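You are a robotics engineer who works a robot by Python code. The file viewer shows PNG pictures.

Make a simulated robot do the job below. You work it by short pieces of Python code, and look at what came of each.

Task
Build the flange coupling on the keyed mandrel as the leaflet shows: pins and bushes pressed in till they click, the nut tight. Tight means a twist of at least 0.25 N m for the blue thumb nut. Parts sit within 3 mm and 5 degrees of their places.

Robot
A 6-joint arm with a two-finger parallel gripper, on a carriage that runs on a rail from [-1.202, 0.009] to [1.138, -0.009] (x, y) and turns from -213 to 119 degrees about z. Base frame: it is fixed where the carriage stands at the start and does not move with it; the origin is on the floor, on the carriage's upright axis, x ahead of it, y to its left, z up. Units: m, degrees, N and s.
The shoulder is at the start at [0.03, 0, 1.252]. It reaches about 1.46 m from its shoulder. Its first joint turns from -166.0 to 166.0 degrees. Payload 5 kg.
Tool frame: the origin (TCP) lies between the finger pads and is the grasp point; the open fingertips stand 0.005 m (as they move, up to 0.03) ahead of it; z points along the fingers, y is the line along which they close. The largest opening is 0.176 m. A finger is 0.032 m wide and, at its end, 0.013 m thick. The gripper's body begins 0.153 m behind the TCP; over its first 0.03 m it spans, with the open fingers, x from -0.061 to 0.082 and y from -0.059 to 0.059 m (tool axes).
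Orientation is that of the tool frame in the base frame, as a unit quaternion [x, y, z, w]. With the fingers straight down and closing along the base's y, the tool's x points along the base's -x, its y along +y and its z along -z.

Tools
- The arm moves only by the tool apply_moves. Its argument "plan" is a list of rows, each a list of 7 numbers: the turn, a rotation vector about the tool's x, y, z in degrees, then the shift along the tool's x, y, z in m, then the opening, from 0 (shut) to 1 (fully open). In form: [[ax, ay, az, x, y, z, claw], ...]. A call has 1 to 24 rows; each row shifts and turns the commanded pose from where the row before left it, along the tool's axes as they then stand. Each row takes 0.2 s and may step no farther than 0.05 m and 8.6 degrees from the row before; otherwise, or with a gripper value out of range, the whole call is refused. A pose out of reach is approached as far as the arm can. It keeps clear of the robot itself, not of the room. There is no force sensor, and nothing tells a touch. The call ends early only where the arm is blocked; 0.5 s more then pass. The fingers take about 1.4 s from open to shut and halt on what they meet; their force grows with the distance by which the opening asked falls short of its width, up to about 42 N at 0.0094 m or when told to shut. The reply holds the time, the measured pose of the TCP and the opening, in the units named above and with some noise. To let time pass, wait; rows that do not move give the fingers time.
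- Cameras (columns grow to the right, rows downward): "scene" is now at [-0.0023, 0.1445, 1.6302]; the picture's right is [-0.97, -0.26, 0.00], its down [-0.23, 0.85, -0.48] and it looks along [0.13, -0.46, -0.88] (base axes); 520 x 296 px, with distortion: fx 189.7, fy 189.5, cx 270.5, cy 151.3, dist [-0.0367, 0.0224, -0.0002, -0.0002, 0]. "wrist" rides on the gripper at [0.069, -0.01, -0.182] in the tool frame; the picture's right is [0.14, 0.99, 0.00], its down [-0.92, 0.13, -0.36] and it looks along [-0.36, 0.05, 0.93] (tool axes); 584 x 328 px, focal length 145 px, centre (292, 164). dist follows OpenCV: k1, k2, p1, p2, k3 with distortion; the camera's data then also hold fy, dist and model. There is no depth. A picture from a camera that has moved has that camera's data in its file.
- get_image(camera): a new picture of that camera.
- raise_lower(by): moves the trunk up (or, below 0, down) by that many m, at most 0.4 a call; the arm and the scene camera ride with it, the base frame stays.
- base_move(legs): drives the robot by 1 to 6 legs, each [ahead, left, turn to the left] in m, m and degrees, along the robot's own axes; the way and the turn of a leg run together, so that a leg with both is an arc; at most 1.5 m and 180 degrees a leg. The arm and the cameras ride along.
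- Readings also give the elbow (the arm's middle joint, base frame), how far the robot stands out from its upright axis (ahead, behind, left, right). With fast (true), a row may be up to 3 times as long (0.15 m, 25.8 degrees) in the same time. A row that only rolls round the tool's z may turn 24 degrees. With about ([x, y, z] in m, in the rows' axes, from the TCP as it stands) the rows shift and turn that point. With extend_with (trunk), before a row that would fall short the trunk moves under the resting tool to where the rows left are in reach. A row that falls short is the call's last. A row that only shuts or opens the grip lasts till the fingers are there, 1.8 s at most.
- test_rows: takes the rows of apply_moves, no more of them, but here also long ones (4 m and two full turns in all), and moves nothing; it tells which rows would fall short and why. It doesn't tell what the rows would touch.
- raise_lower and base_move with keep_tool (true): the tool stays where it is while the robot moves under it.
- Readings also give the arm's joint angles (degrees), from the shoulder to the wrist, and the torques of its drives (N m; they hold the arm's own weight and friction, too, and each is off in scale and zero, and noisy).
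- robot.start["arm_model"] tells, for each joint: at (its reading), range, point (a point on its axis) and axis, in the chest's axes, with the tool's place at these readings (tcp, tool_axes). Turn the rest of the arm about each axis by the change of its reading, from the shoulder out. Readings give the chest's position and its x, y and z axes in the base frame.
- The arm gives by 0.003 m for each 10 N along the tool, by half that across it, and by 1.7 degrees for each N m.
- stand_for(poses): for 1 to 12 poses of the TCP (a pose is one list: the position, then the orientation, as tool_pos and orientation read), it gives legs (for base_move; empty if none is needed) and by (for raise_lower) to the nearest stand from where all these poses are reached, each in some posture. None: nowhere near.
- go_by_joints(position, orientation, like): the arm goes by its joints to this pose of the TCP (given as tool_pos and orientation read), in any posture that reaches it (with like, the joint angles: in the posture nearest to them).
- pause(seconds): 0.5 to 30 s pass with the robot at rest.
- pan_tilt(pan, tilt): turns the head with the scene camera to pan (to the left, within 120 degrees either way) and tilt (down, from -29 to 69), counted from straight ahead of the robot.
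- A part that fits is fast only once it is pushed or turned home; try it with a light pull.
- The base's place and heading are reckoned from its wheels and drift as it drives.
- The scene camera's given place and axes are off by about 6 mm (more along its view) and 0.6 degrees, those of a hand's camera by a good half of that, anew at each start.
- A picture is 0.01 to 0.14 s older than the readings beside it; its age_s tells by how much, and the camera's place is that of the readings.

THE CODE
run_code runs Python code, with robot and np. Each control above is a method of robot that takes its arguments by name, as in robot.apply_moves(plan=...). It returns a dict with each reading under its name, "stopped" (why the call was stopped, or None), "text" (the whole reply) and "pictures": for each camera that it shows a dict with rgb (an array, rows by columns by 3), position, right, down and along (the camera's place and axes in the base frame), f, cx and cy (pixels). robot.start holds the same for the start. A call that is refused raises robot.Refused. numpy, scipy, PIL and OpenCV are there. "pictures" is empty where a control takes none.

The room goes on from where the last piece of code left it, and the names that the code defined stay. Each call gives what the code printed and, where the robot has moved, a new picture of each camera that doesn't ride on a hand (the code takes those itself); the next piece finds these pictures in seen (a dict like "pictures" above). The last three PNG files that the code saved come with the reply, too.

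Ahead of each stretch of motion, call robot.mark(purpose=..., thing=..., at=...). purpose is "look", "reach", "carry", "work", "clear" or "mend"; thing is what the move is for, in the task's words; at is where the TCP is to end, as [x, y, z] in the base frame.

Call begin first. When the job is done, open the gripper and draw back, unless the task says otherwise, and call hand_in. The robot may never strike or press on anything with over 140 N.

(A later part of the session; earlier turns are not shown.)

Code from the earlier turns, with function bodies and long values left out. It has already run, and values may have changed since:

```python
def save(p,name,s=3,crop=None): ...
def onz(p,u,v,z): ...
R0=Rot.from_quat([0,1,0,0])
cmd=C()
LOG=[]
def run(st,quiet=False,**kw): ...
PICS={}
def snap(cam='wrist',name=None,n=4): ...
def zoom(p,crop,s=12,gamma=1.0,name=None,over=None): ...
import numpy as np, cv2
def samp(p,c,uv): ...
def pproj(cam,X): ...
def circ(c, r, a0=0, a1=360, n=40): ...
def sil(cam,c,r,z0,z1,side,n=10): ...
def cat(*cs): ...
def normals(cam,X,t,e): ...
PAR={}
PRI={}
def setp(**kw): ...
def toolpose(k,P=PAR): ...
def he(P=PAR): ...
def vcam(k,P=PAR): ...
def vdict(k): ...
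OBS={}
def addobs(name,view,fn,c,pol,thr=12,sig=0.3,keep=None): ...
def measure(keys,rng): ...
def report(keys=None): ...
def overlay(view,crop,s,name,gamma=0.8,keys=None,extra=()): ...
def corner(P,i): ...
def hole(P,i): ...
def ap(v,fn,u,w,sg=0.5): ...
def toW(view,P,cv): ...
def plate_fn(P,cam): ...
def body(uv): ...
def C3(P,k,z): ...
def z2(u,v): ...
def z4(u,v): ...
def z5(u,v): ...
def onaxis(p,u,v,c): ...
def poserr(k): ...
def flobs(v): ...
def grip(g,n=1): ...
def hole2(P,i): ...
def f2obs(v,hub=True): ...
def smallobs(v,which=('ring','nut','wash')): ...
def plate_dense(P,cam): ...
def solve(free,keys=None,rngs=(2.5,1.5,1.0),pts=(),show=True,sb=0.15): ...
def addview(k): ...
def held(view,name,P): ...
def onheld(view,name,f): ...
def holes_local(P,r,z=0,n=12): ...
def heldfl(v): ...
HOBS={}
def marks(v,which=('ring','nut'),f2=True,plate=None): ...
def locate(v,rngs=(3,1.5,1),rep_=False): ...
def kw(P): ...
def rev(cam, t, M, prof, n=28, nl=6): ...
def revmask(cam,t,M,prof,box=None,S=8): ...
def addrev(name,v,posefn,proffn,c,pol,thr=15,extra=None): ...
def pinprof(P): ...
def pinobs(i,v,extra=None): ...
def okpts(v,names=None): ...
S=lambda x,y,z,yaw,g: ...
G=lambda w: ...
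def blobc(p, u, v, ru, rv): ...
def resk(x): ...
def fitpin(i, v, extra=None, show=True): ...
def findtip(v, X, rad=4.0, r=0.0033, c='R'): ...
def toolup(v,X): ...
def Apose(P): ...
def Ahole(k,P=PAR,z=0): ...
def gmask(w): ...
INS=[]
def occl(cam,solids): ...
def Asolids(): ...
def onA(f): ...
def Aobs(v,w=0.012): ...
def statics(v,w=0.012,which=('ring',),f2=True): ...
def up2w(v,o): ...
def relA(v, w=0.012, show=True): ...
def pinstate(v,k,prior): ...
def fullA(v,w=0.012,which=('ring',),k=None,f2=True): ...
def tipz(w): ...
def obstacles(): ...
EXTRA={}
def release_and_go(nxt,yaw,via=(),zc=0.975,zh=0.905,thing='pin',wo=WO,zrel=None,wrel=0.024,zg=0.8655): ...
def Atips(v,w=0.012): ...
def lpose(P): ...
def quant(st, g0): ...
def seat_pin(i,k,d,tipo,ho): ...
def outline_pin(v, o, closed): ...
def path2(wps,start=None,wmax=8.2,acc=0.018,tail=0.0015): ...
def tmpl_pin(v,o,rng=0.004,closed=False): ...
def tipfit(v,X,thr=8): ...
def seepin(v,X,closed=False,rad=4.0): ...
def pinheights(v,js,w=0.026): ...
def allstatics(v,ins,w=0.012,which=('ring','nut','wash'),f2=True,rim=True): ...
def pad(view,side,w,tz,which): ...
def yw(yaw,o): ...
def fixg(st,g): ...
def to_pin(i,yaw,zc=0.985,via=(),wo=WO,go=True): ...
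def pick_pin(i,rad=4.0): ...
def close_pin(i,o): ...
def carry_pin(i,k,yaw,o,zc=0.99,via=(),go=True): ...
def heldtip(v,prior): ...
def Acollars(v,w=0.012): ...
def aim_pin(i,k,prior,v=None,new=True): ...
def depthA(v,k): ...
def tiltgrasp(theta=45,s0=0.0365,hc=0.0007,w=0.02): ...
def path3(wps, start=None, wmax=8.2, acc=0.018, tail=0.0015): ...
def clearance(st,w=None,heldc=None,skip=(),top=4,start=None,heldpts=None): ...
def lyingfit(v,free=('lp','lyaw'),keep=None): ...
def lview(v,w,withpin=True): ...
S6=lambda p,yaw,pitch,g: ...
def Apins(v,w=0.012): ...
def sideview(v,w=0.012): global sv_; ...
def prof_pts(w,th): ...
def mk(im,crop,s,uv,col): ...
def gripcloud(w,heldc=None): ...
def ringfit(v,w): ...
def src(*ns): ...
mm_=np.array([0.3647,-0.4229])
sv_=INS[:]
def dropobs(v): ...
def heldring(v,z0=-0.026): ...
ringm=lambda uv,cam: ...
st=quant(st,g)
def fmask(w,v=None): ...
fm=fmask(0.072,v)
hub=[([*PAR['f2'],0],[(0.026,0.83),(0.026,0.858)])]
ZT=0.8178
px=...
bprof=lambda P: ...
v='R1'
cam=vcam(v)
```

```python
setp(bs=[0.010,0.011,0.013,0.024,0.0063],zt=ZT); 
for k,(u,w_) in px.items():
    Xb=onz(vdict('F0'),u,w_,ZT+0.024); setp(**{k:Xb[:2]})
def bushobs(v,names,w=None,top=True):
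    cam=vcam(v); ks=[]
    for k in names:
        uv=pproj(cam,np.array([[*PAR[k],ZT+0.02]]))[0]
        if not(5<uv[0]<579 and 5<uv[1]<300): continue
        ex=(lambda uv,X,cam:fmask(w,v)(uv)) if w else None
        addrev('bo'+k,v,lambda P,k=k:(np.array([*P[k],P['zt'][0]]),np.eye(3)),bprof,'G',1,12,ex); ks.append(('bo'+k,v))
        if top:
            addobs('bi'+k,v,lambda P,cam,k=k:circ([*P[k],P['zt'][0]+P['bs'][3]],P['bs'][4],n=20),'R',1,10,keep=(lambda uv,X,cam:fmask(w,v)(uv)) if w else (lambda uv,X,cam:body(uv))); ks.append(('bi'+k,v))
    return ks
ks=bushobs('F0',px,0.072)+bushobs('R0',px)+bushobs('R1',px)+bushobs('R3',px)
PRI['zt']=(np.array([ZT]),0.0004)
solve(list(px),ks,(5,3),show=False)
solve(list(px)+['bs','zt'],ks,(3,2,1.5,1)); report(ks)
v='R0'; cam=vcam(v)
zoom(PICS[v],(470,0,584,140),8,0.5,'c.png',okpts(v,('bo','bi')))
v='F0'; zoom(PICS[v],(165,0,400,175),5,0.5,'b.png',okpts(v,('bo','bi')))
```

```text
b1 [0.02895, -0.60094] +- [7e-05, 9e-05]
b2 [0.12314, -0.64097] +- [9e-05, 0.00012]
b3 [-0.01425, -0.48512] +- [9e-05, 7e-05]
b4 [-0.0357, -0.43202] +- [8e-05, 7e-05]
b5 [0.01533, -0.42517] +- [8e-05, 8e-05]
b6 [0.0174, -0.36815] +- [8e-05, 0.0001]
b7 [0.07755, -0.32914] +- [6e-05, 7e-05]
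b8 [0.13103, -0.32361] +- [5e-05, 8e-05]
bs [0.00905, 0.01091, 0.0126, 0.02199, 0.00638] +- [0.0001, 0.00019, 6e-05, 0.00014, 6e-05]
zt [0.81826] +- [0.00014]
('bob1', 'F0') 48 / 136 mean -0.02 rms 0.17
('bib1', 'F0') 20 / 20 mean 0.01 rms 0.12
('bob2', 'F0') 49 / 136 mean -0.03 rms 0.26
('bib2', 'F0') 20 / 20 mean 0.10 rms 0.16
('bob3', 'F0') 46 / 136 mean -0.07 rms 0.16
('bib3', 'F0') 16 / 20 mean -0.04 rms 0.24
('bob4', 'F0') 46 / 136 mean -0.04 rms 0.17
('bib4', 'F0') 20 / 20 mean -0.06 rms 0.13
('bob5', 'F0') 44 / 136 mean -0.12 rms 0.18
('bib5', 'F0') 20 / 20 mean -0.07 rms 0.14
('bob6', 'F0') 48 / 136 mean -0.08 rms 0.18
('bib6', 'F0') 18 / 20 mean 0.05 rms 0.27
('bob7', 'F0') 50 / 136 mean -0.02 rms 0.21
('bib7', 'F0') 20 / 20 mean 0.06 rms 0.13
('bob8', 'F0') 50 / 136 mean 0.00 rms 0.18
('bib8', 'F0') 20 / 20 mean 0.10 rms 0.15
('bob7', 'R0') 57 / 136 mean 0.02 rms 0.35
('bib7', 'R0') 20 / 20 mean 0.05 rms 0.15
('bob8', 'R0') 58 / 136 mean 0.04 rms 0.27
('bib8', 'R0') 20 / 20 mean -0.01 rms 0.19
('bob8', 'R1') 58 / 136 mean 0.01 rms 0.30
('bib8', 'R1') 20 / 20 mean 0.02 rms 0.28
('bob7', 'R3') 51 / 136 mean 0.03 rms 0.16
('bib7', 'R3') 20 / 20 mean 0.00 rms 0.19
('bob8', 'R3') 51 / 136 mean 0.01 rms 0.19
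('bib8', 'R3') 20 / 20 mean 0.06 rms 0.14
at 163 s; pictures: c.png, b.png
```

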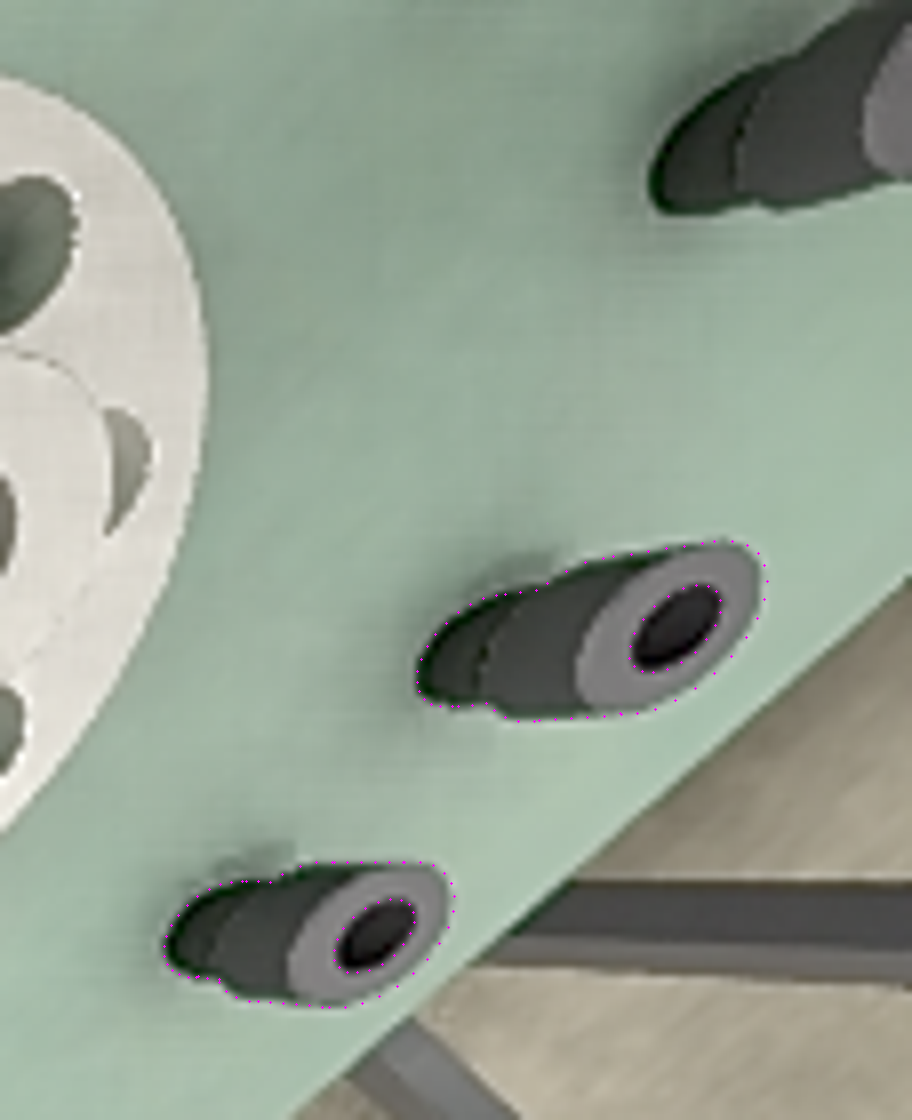

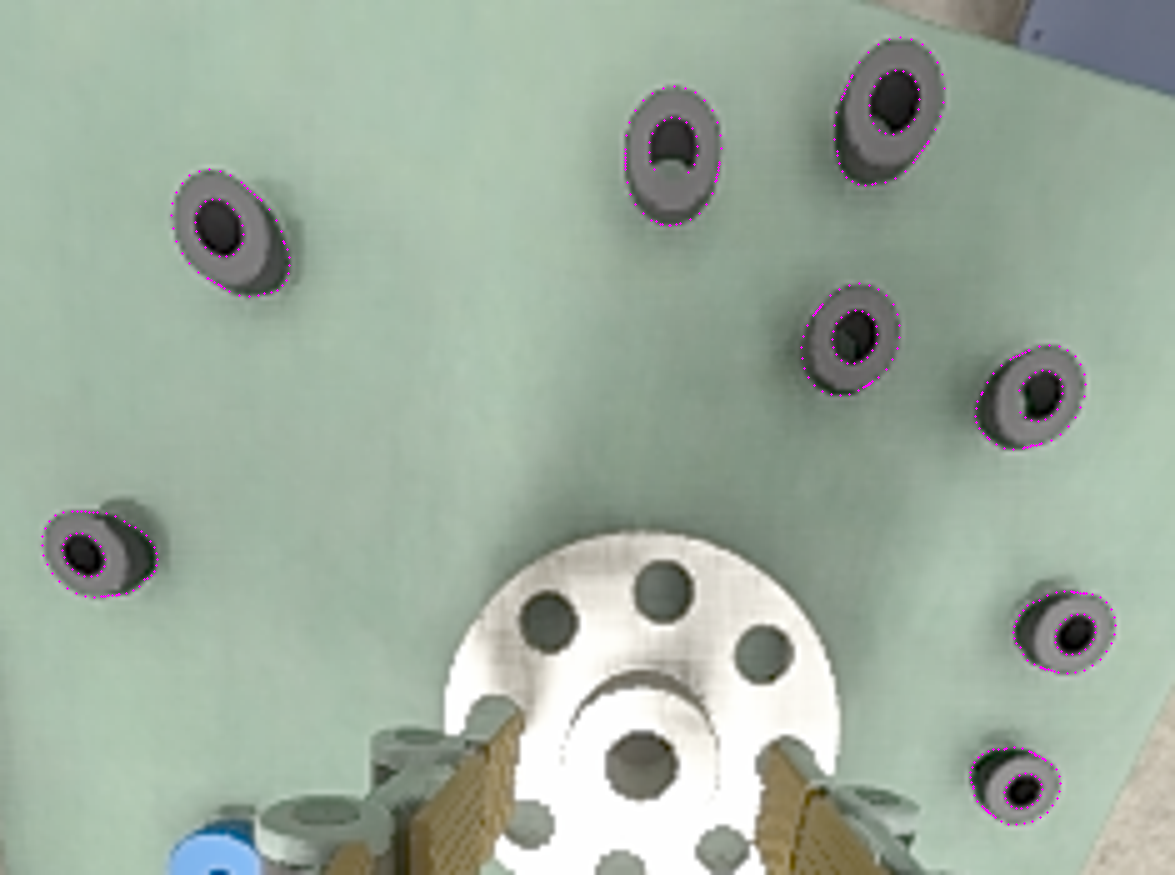

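```python
for v in ('R0','R1','R3'): 
    for k in [k for k in OBS if k[1]==v and k[0][:2] in('bo','bi')]: HOBS[k]=OBS.pop(k)
o=up2w('F0',[0.0011,0.0005,0]); tgt=cmd.p+o; tgt[2]=0.8655
st=path2([(tgt[0],tgt[1],0.885,4.3,G(0.062),0.02,0.004),(tgt[0],tgt[1],tgt[2],4.3,G(0.062),0.014,0)])
st=quant(st,cmd.g); clearance(st)
r=run(st)
v='F1'; snap('wrist',v,6); addview(v); f2obs(v); fm=fmask(0.062,v)
for k in [k for k in OBS if k[1]==v]:
    OBS[k]['keep']=(lambda uv,X,cam:fm(uv)&~occl(cam,hub)(uv)) if k[0] in('f2rim','f2holes') else fm
bushobs(v,px,0.062)
PRI[v+'t']=(np.zeros(3),0.002); locate(v)
print('hub in tool',toolup(v,[*PAR['f2'],0.8576])*1000)
zoom(PICS[v],(220,80,370,210),7,1.5,'a.png',okpts(v))
```

```text
4 rows; clearance mm [('disc2', 5.6, 3), ('hub2', 5.6, 1), ('table', 17.8, 3), ('flange', 133.3, 1)]
t 164.2 pos [0.1477, -0.4569, 0.8656] err mm [ 1.1 -0.3  0.1] rot err [-0.34 -0.01 -0.06] w 0.0622 q [42.9, 32.9, 0.0, 115.0, -0.2, 31.8, -46.6] tq [0.53, -69.98, 0.28, -18.32, 0.43, -0.73, 0.16] chest 1.0523
F1t [1e-05, -0.00103, -1e-05] +- [4e-05, 5e-05, 8e-05]
F1r [0.02519, -0.0561, 0.00416] +- [0.02877, 0.04576, 0.01085]
F1 tool [ 0.1476 -0.4575  0.8657] -cmd mm [ 1.02 -0.87  0.19] rot [-0.23 -0.08 -0.01]
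hub in tool [-0.8472  0.5768 -8.082 ]
at 164 s; pictures: scene, a.png
```

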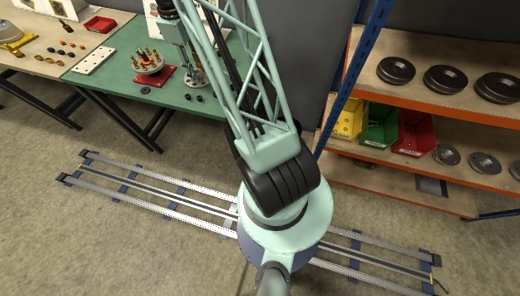

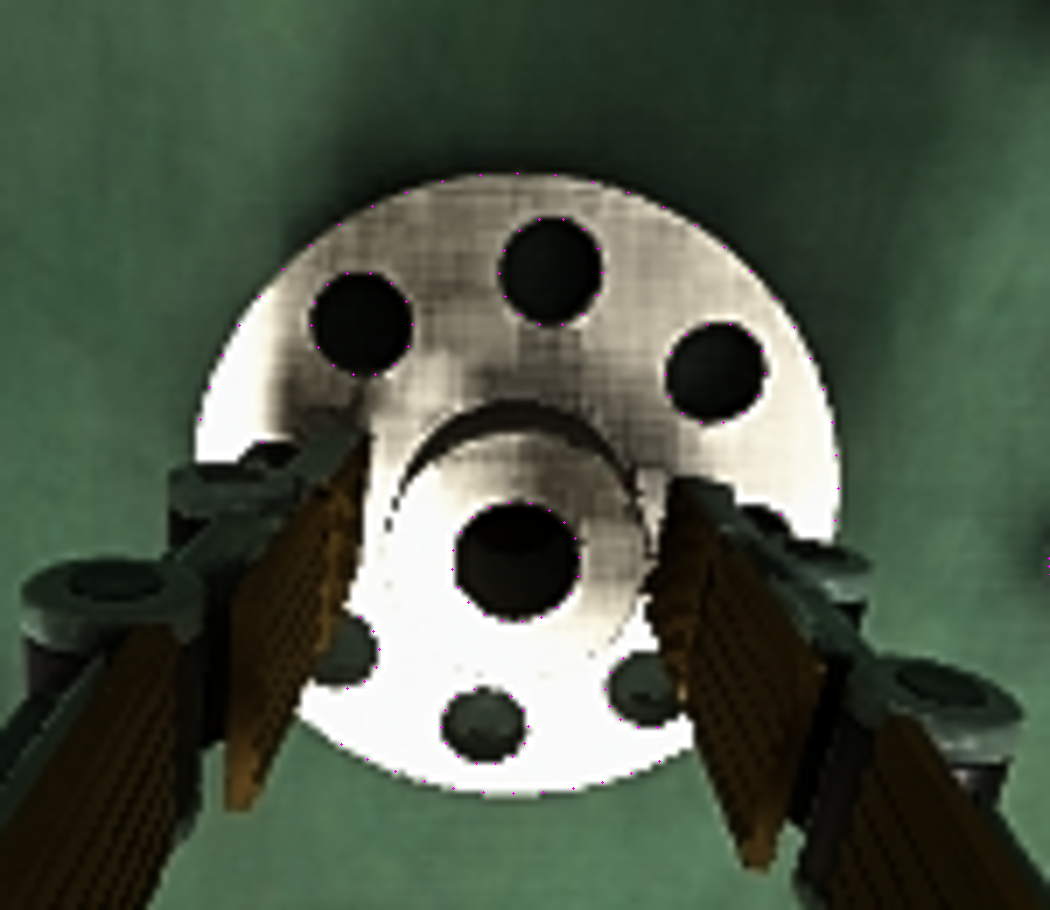

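```python
r=grip(G(0.038))
v='F2'; snap('wrist',v,6); addview(v)
def heldf2(v,w,z0=-0.0365,yaw0=0.1,show=True):
    n=v+'H'; setp(**{n+'p':[0,0,z0],n+'tilt':[0,0],n+'yaw':yaw0}); fm=fmask(w,v)
    def hubm(uv,cam):
        t,R=held(v,n,PAR); return occl(cam,[(t,[(0.026,0),(0.026,0.0285)])])(uv)
    kp=lambda uv,X,cam:fm(uv)&~hubm(uv,cam)
    addobs('Hrim',v,onheld(v,n,lambda P:circ([0,0,0],P['rf2'][0],n=100)),'R',-1,30,keep=kp)
    addobs('Hholes',v,onheld(v,n,lambda P:holes_local(P,P['rh2'][0],n=16)),'B',1,30,keep=kp)
    addobs('Hbore',v,onheld(v,n,lambda P:circ([0,0,P['zhub2'][0]-P['zf2'][0]],P['rbore2'][0],n=24)),'B',1,30,keep=fm)
    ks=[('Hrim',v),('Hholes',v),('Hbore',v)]; solve([n+'p',n+'tilt',n+'yaw'],ks,(3,1.5,1),show=show); report(ks); ov=okpts(v,('H',))
    for k in ks: HOBS[k]=OBS.pop(k)
    return ov
ov=heldf2(v,0.05)
zoom(PICS[v],(220,80,370,210),7,1.0,'a.png',ov)
for l in LOG[-3:]: print(l[3]['joint torques'])
```

```text
t 164.9 pos [0.1476, -0.4565, 0.8658] err mm [1.  0.1 0.3] rot err [-0.23 -0.01 -0.06] w 0.0515 q [42.9, 32.9, 0.0, 115.0, -0.2, 31.8, -46.7] tq [1.17, -67.41, -0.03, -18.48, 0.21, -1.7, 0.39] chest 1.0523
F2Hp [-0.00091, -3e-05, -0.03659] +- [9e-05, 6e-05, 0.00034]
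F2Htilt [0.09092, 0.06176] +- [0.21531, 0.16933]
F2Hyaw [0.16662] +- [0.09098]
('Hrim', 'F2') 65 / 100 mean -0.05 rms 0.17
('Hholes', 'F2') 74 / 128 mean 0.01 rms 0.15
('Hbore', 'F2') 24 / 24 mean 0.13 rms 0.21
[1.65, -65.51, -0.28, -19.16, 0.25, -1.15, 0.22]
[0.53, -69.98, 0.28, -18.32, 0.43, -0.73, 0.16]
[1.17, -67.41, -0.03, -18.48, 0.21, -1.7, 0.39]
at 165 s; pictures: scene, a.png
```

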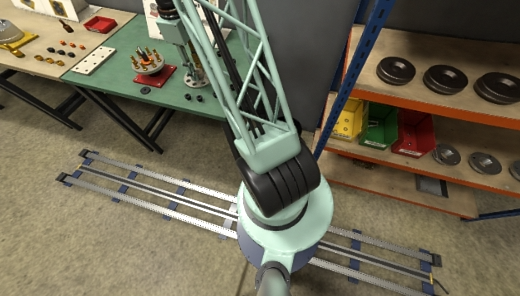

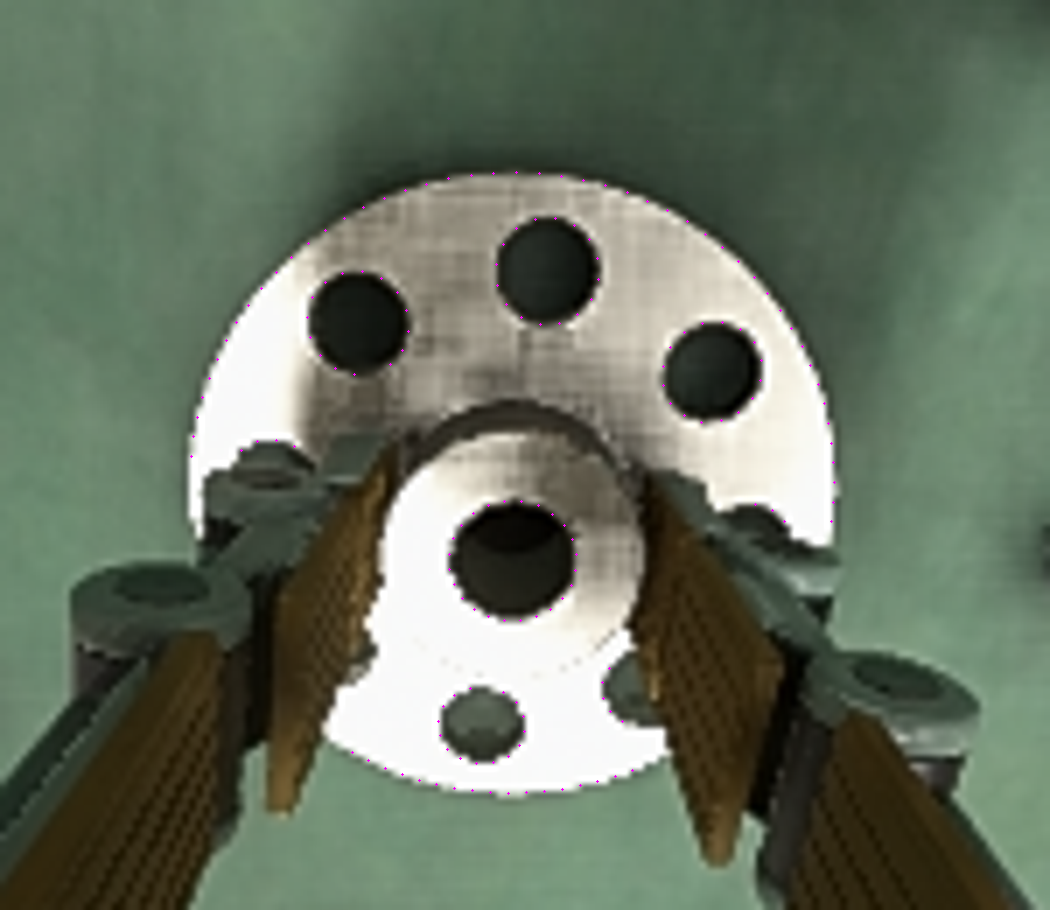

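```python
g=cmd.g; EXTRA.clear(); psi=22.9-0.17
aim=mm_-np.array([0.0008,-0.0005])-yw(psi,[-0.0009,0,0])[:2]
robot.mark(purpose='carry',thing='upper flange',at=[float(aim[0]),float(aim[1]),0.9465])
st=path2([(cmd.p[0],cmd.p[1],0.94,4.3,g,0.03,0.035),(0.215,-0.446,1.03,11,g,0.035,0.045),(aim[0],aim[1],1.03,psi,g,0.035,0.013),(aim[0],aim[1],0.994,psi,g,0.012,0)],acc=0.012)
st=fixg(st,g)
hp=np.array([[r_*np.cos(a),r_*np.sin(a),z_] for r_ in (0.0123,0.016,0.02,0.025,0.03,0.035,0.04,0.045,0.05,0.055,0.06,0.065,0.07) for z_ in (-0.050,) for a in np.radians(np.arange(0,360,6))])
clearance(st,w=0.052,heldpts=hp,skip=('table',))
for s in st: print(np.round(s,4))
```

```text
15 rows; clearance mm [('stud', 6.6, 12), ('shaft', 7.0, 14), ('in2', 21.0, 14), ('in1', 21.0, 14)]
[ 0.1466 -0.4566  0.8788  4.3     0.      0.2159]
[ 0.1466 -0.4566  0.9031  4.3     0.      0.2159]
[ 0.1502 -0.4561  0.9325  4.65    0.      0.2159]
[ 0.1633 -0.454   0.9615  5.9346  0.      0.2159]
[ 0.1833 -0.4509  0.9883  7.898   0.      0.2159]
[ 0.2061 -0.4474  1.0128 10.043   0.      0.2159]
[ 0.2359 -0.4426  1.0272 12.5946  0.      0.2159]
[ 0.2689 -0.4374  1.03   15.2254  0.      0.2159]
[ 0.3022 -0.4321  1.03   17.8315  0.      0.2159]
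[ 0.3352 -0.4268  1.03   20.4153  0.      0.2159]
[ 0.3602 -0.4228  1.0279 22.3737  0.      0.2159]
[ 0.3647 -0.4221  1.0144 22.73    0.      0.2159]
[ 0.3647 -0.4221  1.0029 22.73    0.      0.2159]
[ 0.3647 -0.4221  0.9955 22.73    0.      0.2159]
[ 0.3647 -0.4221  0.994  22.73    0.      0.2159]
at 165 s; pictures: none, as the robot has not moved
```

```python
r=run(st)
v='F3'; snap('wrist',v,8); addview(v); ov=heldf2(v,0.052)
save(PICS[v],'b.png',2.5)
zoom(PICS[v],(220,80,370,210),7,1.0,'a.png',ov)
```

```text
t 168.3 pos [0.3652, -0.4219, 0.9931] err mm [ 0.5  0.2 -0.9] rot err [0. 0. 0.] w 0.0515 q [31.0, 36.0, 0.0, 87.9, 0.0, 56.1, -53.3] tq [1.54, -94.87, 0.76, -28.97, 0.37, -0.63, 0.17] chest 1.0523
F3Hp [-0.00091, -4e-05, -0.03693] +- [0.00011, 6e-05, 0.00038]
F3Htilt [0.12897, 0.00162] +- [0.22038, 0.16932]
F3Hyaw [0.115] +- [0.09734]
('Hrim', 'F3') 65 / 100 mean -0.10 rms 0.20
('Hholes', 'F3') 67 / 128 mean -0.01 rms 0.22
('Hbore', 'F3') 24 / 24 mean -0.01 rms 0.20
at 168 s; pictures: scene, b.png, a.png
```

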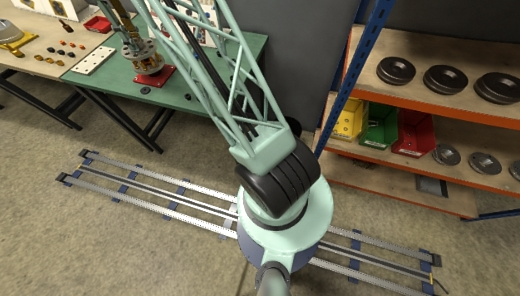

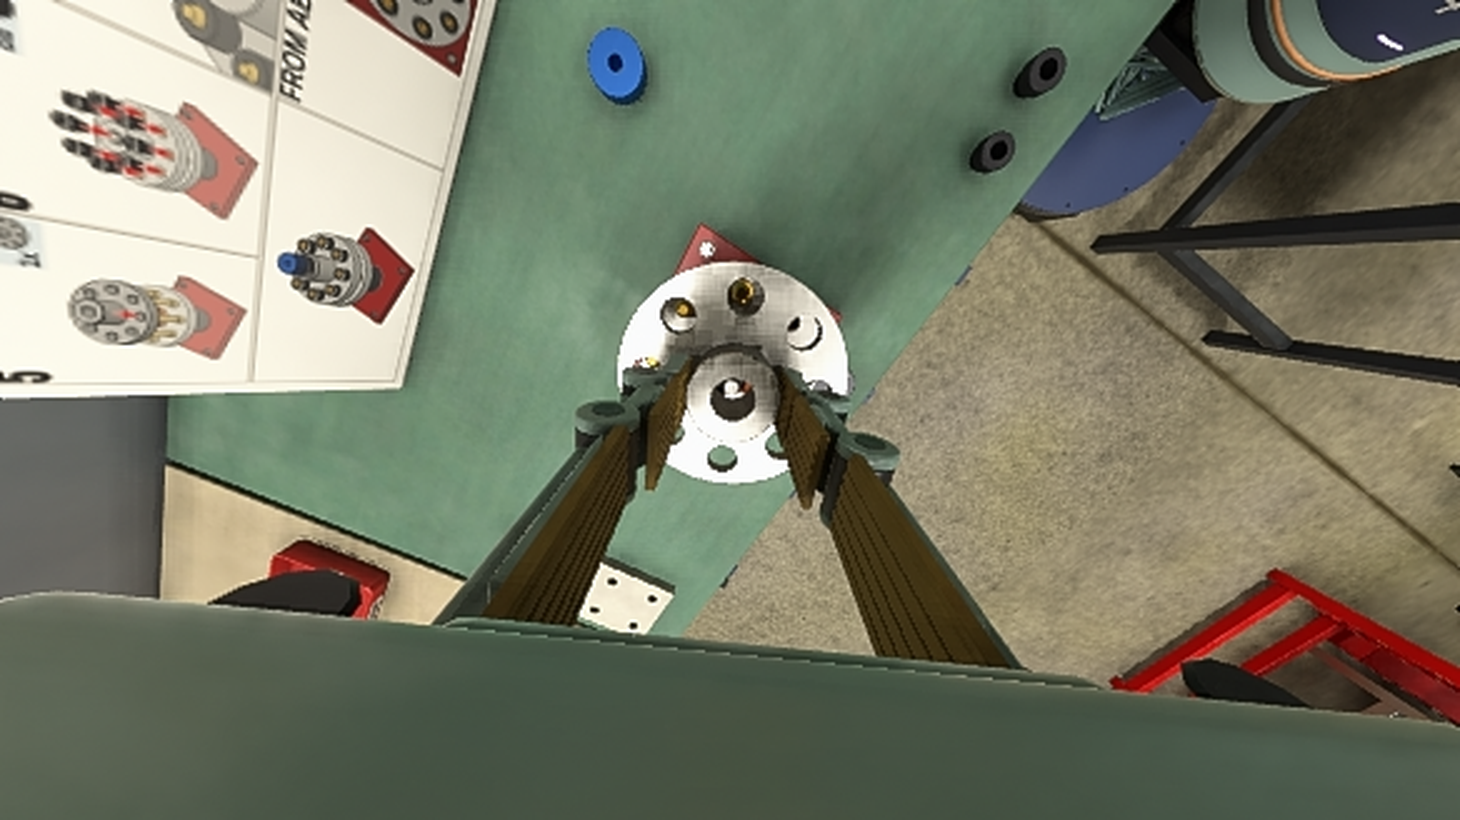

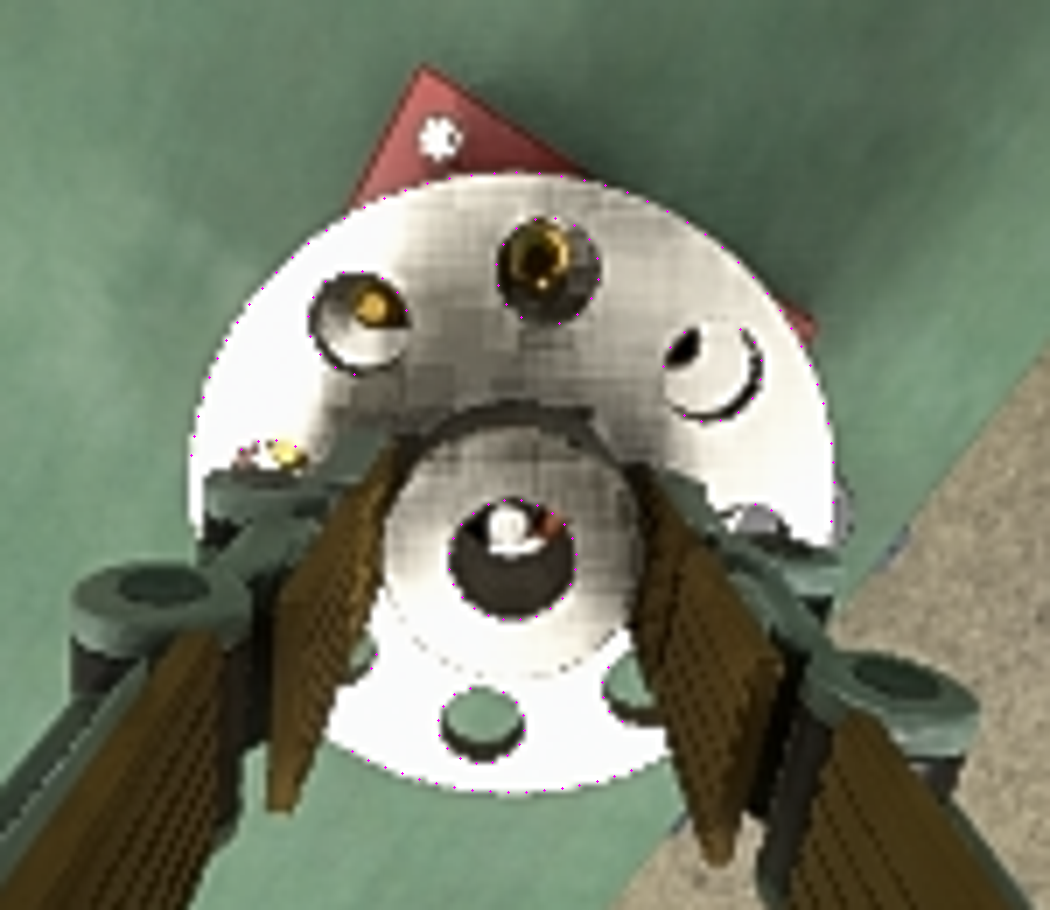

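```python
v='F3'
def heldmask(v,prof):
    t,R=held(v,v+'H',PAR); return lambda uv,cam:occl(cam,[(t,prof)])(uv,1.5)
hm=heldmask(v,[(0.071,-0.012),(0.071,0)]); fm=fmask(0.052,v)
smallobs(v,('nut',)); addobs('plate',v,plate_dense,'R',-1,10,keep=lambda uv,X,cam:fm(uv)&~hm(uv,cam)); bushobs(v,px)
PRI[v+'t']=(np.zeros(3),0.002); locate(v,rep_=True)
t,R=held(v,v+'H',PAR); print('disc top',t,'off axis',(t[:2]-mm_)*1000,'euler',R.as_euler('xyz',degrees=True))
# stud top
setp(_st=[*mm_]); PRI['_st']=(mm_.copy(),0.003)
addobs('stud',v,lambda P,cam:circ([*P['_st'],0.9625],P['_sr'][0],n=20),'L',-1,30); setp(_sr=0.0042)
solve(['_st','_sr'],[('stud',v)],(1.5,1)); report([('stud',v)])
zoom(PICS[v],(275,140,315,180),24,1.0,'a.png',okpts(v,('stud',))+[pproj(vcam(v),circ([*mm_,0.9625],0.005,n=60)[0])])
zoom(PICS[v],(255,100,335,150),14,1.0,'b.png',[pproj(vcam(v),circ(Ahole(k,z=0.034),0.003,n=30)[0]) for k in range(8)]+[pproj(vcam(v),circ(Ahole(k,z=0.005),0.009,n=30)[0]) for k in range(8)])
print(PAR['Ayaw'])
```

```text
F3t [0.00032, 0.00019, 0.00058] +- [0.00023, 0.00033, 0.00033]
F3r [0.01657, 0.01815, 0.02932] +- [0.06852, 0.07188, 0.03147]
('nuto', 'F3') 40 / 40 mean -0.16 rms 0.23
('plate', 'F3') 25 / 160 mean 0.23 rms 0.25
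('bob7', 'F3') 50 / 136 mean 0.07 rms 0.20
('bib7', 'F3') 20 / 20 mean 0.07 rms 0.13
('bob8', 'F3') 51 / 136 mean 0.02 rms 0.19
('bib8', 'F3') 20 / 20 mean 0.02 rms 0.13
F3 tool [ 0.3652 -0.4215  0.9938] -cmd mm [ 0.42  0.55 -0.17] rot [-0.    0.06  0.01]
disc top [ 0.3643 -0.4219  0.9569] off axis [-0.4098  1.0025] euler [ 0.1481  0.0558 22.856 ]
_st [0.3646, -0.42286] +- [0.00022, 0.00017]
_sr [0.00402] +- [0.00027]
('stud', 'F3') 17 / 20 mean 0.00 rms 0.17
[23.4475]
at 168 s; pictures: a.png, b.png
```

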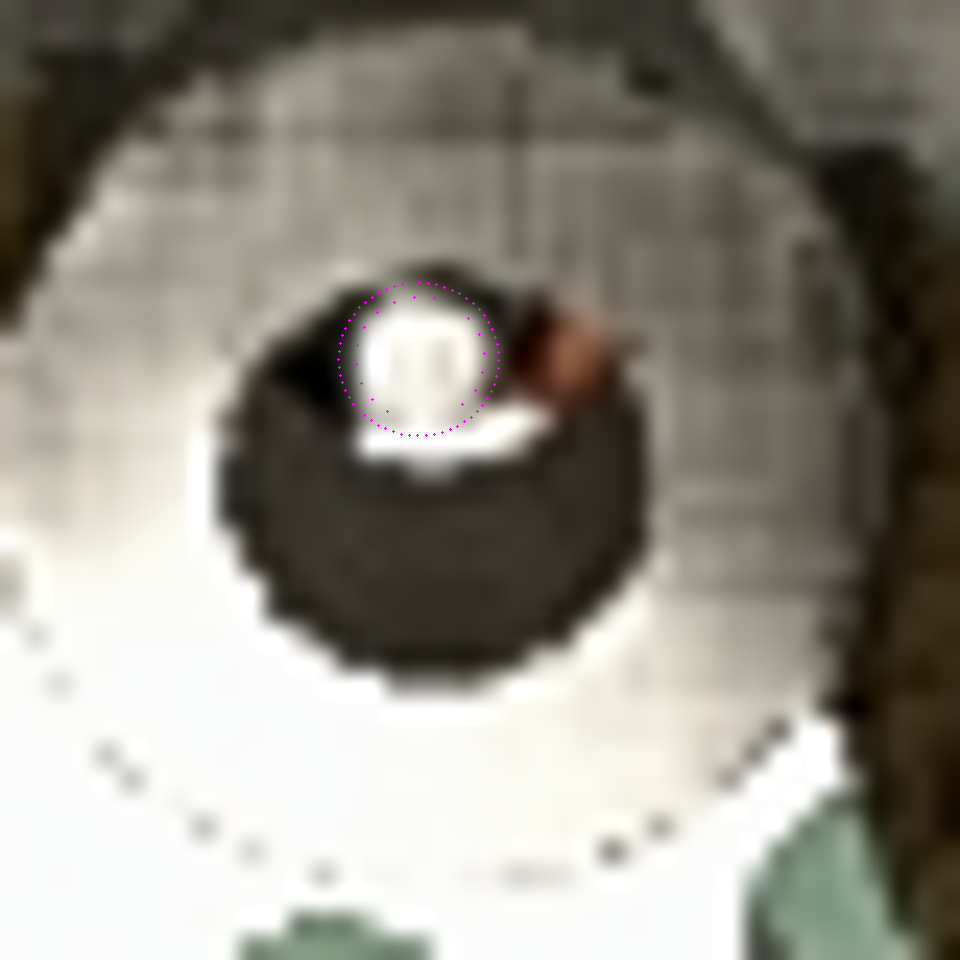

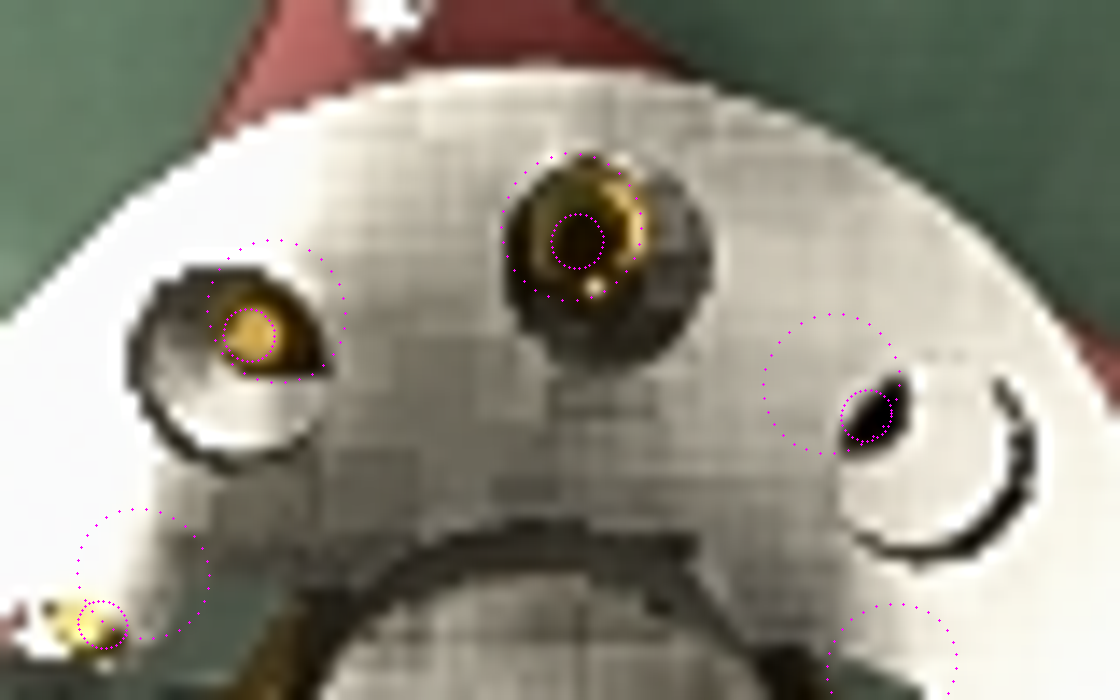

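```python
dropobs('F3'); ks=[]
for v,w_ in (('R4',0.054),('R5',0.054),('R6',0.058)):
    fm=fmask(w_,v); k2=Aobs(v,w_); OBS.pop(k2[1]); kc=Acollars(v,w_); OBS[k2[0]]['keep']=lambda uv,X,cam,fm=fm:fm(uv)&~occl(cam,Asolids())(uv)
    for k in kc:
        j=int(k[0][2:]); oth=[s for q,s in zip([None]+INS,Asolids()) if q!=j]
        addrev(k[0],v,lambda P,j=j:(Ahole(j,P),np.eye(3)),lambda P:[(0.009,0),(0.009,0.005),(0.006,0.005),(0.006,0.029)],'B',1,25,lambda uv,X,cam,oth=oth,fm=fm:fm(uv)&~occl(cam,oth)(uv)); OBS[k]['sb']=0.3; OBS[k]['sig']=0.45
    smallobs(v,('nut',)); kb=bushobs(v,px)
    addobs('plate',v,plate_dense,'R',-1,10,keep=lambda uv,X,cam,fm=fm:fm(uv)&~occl(cam,[([*PAR['m'],0],[(0.071,0.877),(0.071,0.89)])]+Asolids())(uv,1.5))
    PRI[v+'t']=(np.zeros(3),0.002)
    ks+=[k for k in OBS if k[1]==v]
print(PRI.get('Ayaw'),PRI.get('A'))
solve(['Ayaw','A']+[v+x for v in('R4','R5','R6') for x in 'tr'],ks,(2,1.5,1))
zoom(PICS['R6'],(230,90,360,210),8,1.0,'a.png',okpts('R6'))
for v in('R4','R5','R6'): dropobs(v)
```

```text
(array([22.3]), 1.5) None
Ayaw [23.38415] +- [0.05503]
A [0.36426, -0.42289] +- [7e-05, 0.00011]
R4t [0.0, -0.00126, 0.00018] +- [0.00013, 0.00016, 0.00023]
R4r [0.00257, 0.06369, 0.04522] +- [0.05055, 0.05194, 0.02035]
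R5t [0.00034, 3e-05, 0.00056] +- [0.0001, 0.00014, 0.00021]
R5r [0.00752, 0.03505, 0.02334] +- [0.05284, 0.04726, 0.02169]
R6t [8e-05, -0.00121, 9e-05] +- [0.0001, 0.00014, 0.00021]
R6r [0.07444, 0.08897, -0.04057] +- [0.05344, 0.04703, 0.02175]
at 168 s; pictures: a.png
```

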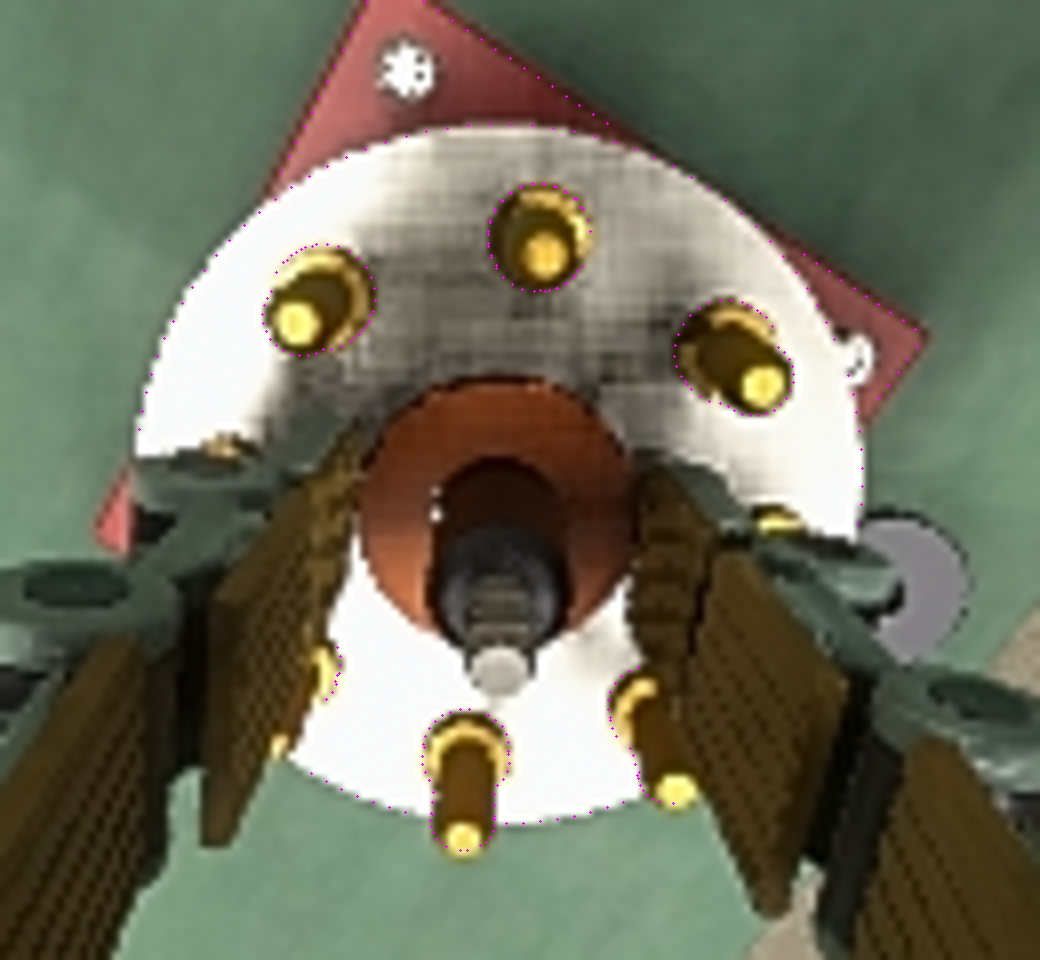

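```python
mm_=np.array([0.3645,-0.4229]); g=cmd.g
aim=cmd.p[:2]+np.array([0.0002,-0.001]); psi=cmd.yaw+0.52
st=fixg(path2([(aim[0],aim[1],0.990,psi,g,0.004,0.001),(aim[0],aim[1],0.972,psi,g,0.005,0)],tail=0),g)
r=run(st)
v='F4'; snap('wrist',v,6); addview(v); ov=heldf2(v,0.052)
zoom(PICS[v],(220,80,370,210),7,1.0,'a.png',ov)
```

```text
t 169.7 pos [0.3652, -0.4233, 0.9718] err mm [ 0.3 -0.2 -0.2] rot err [ 0.09  0.14 -0.07] w 0.0515 q [31.0, 37.2, 0.0, 88.6, 0.0, 54.4, -53.8] tq [1.03, -94.49, 0.23, -29.54, 0.46, -1.39, 0.21] chest 1.0523
F4Hp [-0.00099, 1e-05, -0.03667] +- [0.0001, 6e-05, 0.00036]
F4Htilt [0.21824, 0.43633] +- [0.22448, 0.16628]
F4Hyaw [0.14867] +- [0.10252]
('Hrim', 'F4') 65 / 100 mean -0.08 rms 0.20
('Hholes', 'F4') 70 / 128 mean -0.00 rms 0.25
('Hbore', 'F4') 24 / 24 mean 0.07 rms 0.17
at 170 s; pictures: scene, a.png
```

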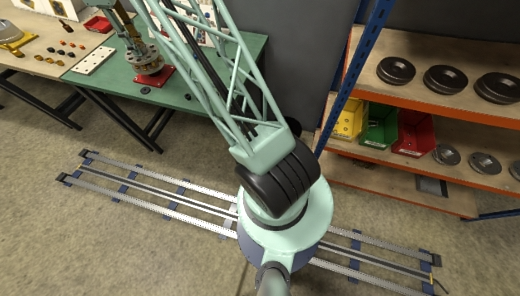

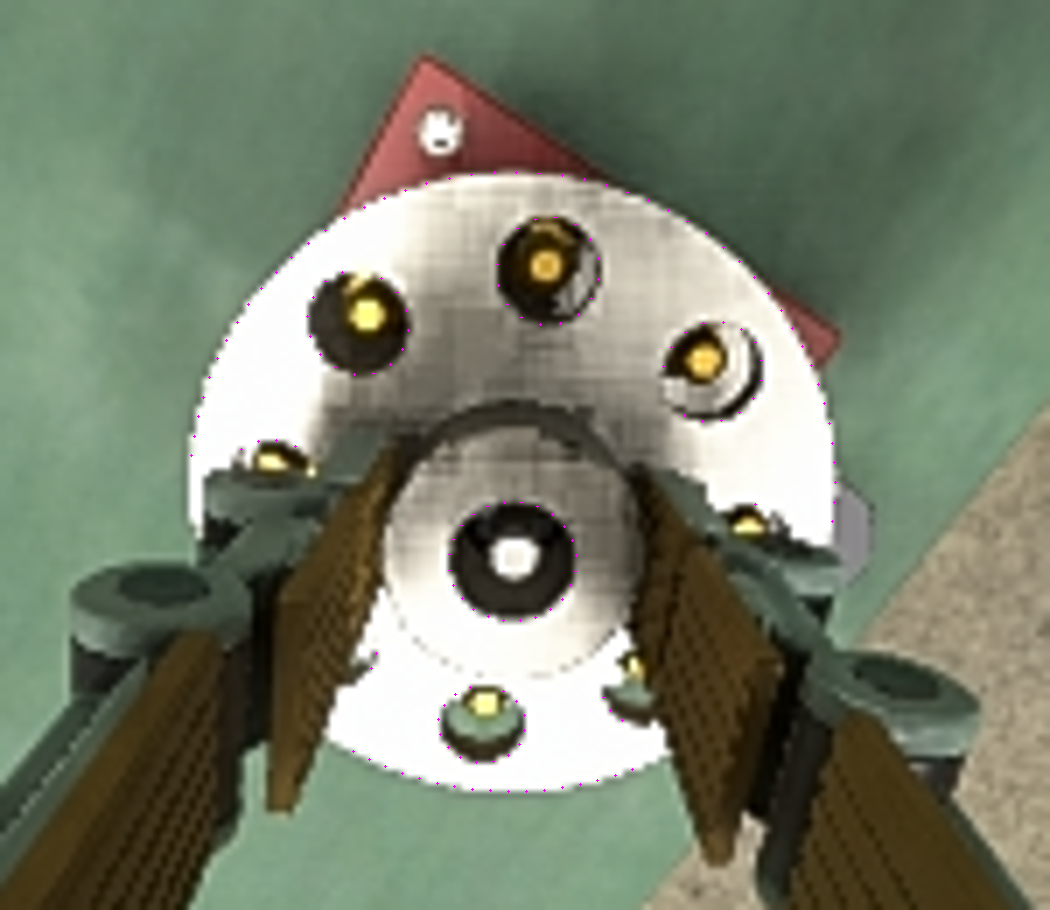

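```python
st=fixg(path2([(aim[0],aim[1],0.9495,psi,g,0.008,0)],tail=0),g)
r=run(st)
v='F5'; snap('wrist',v,8); addview(v); ov=heldf2(v,0.052)
zoom(PICS[v],(230,90,360,200),8,1.0,'a.png',ov)
```

```text
t 170.7 pos [0.3657, -0.4217, 0.9486] err mm [ 0.8  1.4 -0.9] rot err [-0.02  0.11 -0.07] w 0.0515 q [31.0, 38.2, 0.0, 89.7, 0.0, 52.2, -53.9] tq [0.85, -96.08, 0.24, -29.77, 0.42, -1.79, 0.26] chest 1.0522
F5Hp [-0.00098, -3e-05, -0.03657] +- [0.0001, 6e-05, 0.00036]
F5Htilt [0.2768, 0.47809] +- [0.22296, 0.17586]
F5Hyaw [0.13894] +- [0.09611]
('Hrim', 'F5') 64 / 100 mean -0.06 rms 0.19
('Hholes', 'F5') 75 / 128 mean 0.02 rms 0.24
('Hbore', 'F5') 23 / 24 mean 0.05 rms 0.22
at 171 s; pictures: scene, a.png
```

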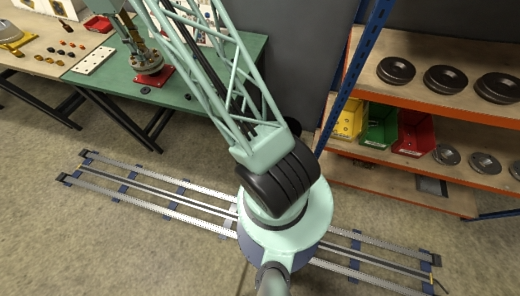

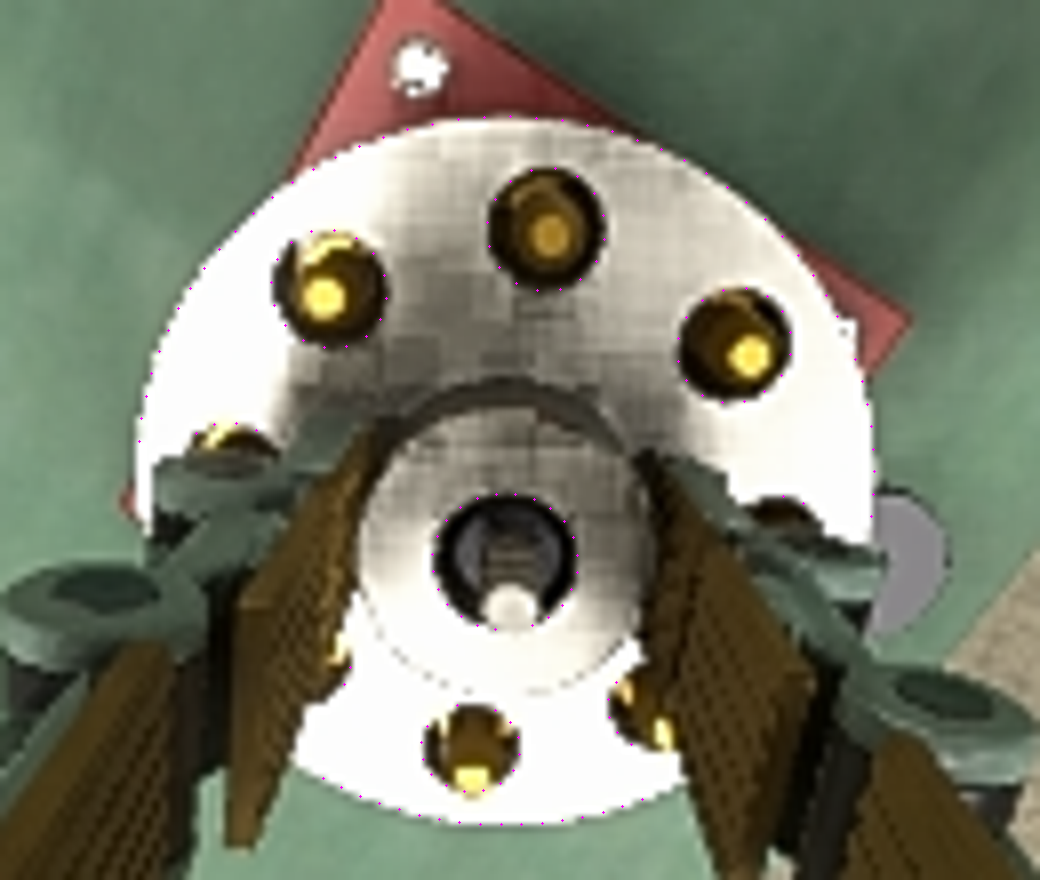

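```python
v='F5'; t,R=held(v,v+'H',PAR); print(t,R.as_euler('xyz',degrees=True))
def tipxy(v,X,c='R',thr=10):
    setp(_tip=X[:2],_tr=0.0029); PRI['_tip']=(np.array(X[:2]),0.002); PRI['_tr']=(np.array([0.0029]),0.0003)
    addobs('tip',v,lambda P,cam:circ([*P['_tip'],X[2]],P['_tr'][0],n=16),c,-1,thr); solve(['_tip','_tr'],[('tip',v)],(1.8,1,1),show=False); n=OBS[('tip',v)]['ok'].sum(); OBS.pop(('tip',v)); return PAR['_tip'].copy(),n
for k in (3,4,5,0):
    a=np.radians(45*k); H=t+R.apply([0.052*np.cos(a),0.052*np.sin(a),0]); H0=H.copy(); H[2]=0.924
    q,n=tipxy(v,H); d=(q-H0[:2])*1000; aw=np.radians(23.4+45*k); print(k,n,'radial %.2f tang %.2f'%(d@[np.cos(aw),np.sin(aw)],d@[-np.sin(aw),np.cos(aw)]),d)
```

```text
[ 0.3646 -0.4227  0.9118] [ 0.3575  0.5928 23.3408]
3 16 radial 0.62 tang -0.24 [-0.4921  0.4527]
4 16 radial 0.08 tang -0.25 [-0.1768  0.2003]
5 16 radial -0.41 tang -0.56 [-0.3697  0.5871]
0 16 radial -0.49 tang 0.41 [-0.6152  0.1827]
at 171 s; pictures: none, as the robot has not moved
```

```python
r=run([S(aim[0],aim[1]-0.0003,0.9468,psi+0.08,g),S(aim[0],aim[1]-0.0003,0.9445,psi+0.08,g)])
v='F6'; snap('wrist',v,8); addview(v); ov=heldf2(v,0.052); t,R=held(v,v+'H',PAR); print(t,R.as_euler('xyz',degrees=True))
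```

```text
t 171.3 pos [0.3663, -0.423, 0.9464] err mm [1.4 0.4 1.9] rot err [-0.11 -0.02 -0.15] w 0.0515 q [31.0, 38.3, 0.0, 89.9, -0.1, 51.8, -53.7] tq [-0.66, -86.21, 0.14, -27.54, 0.6, -3.67, 0.23] chest 1.0524
F6Hp [-0.00094, -5e-05, -0.03665] +- [0.0001, 6e-05, 0.00036]
F6Htilt [0.21383, 0.14007] +- [0.22039, 0.17922]
F6Hyaw [0.14866] +- [0.09552]
('Hrim', 'F6') 64 / 100 mean -0.06 rms 0.18
('Hholes', 'F6') 74 / 128 mean 0.01 rms 0.25
('Hbore', 'F6') 23 / 24 mean 0.09 rms 0.25
[ 0.3651 -0.423   0.9094] [ 0.1402  0.2088 23.3127]
at 171 s; pictures: scene
```

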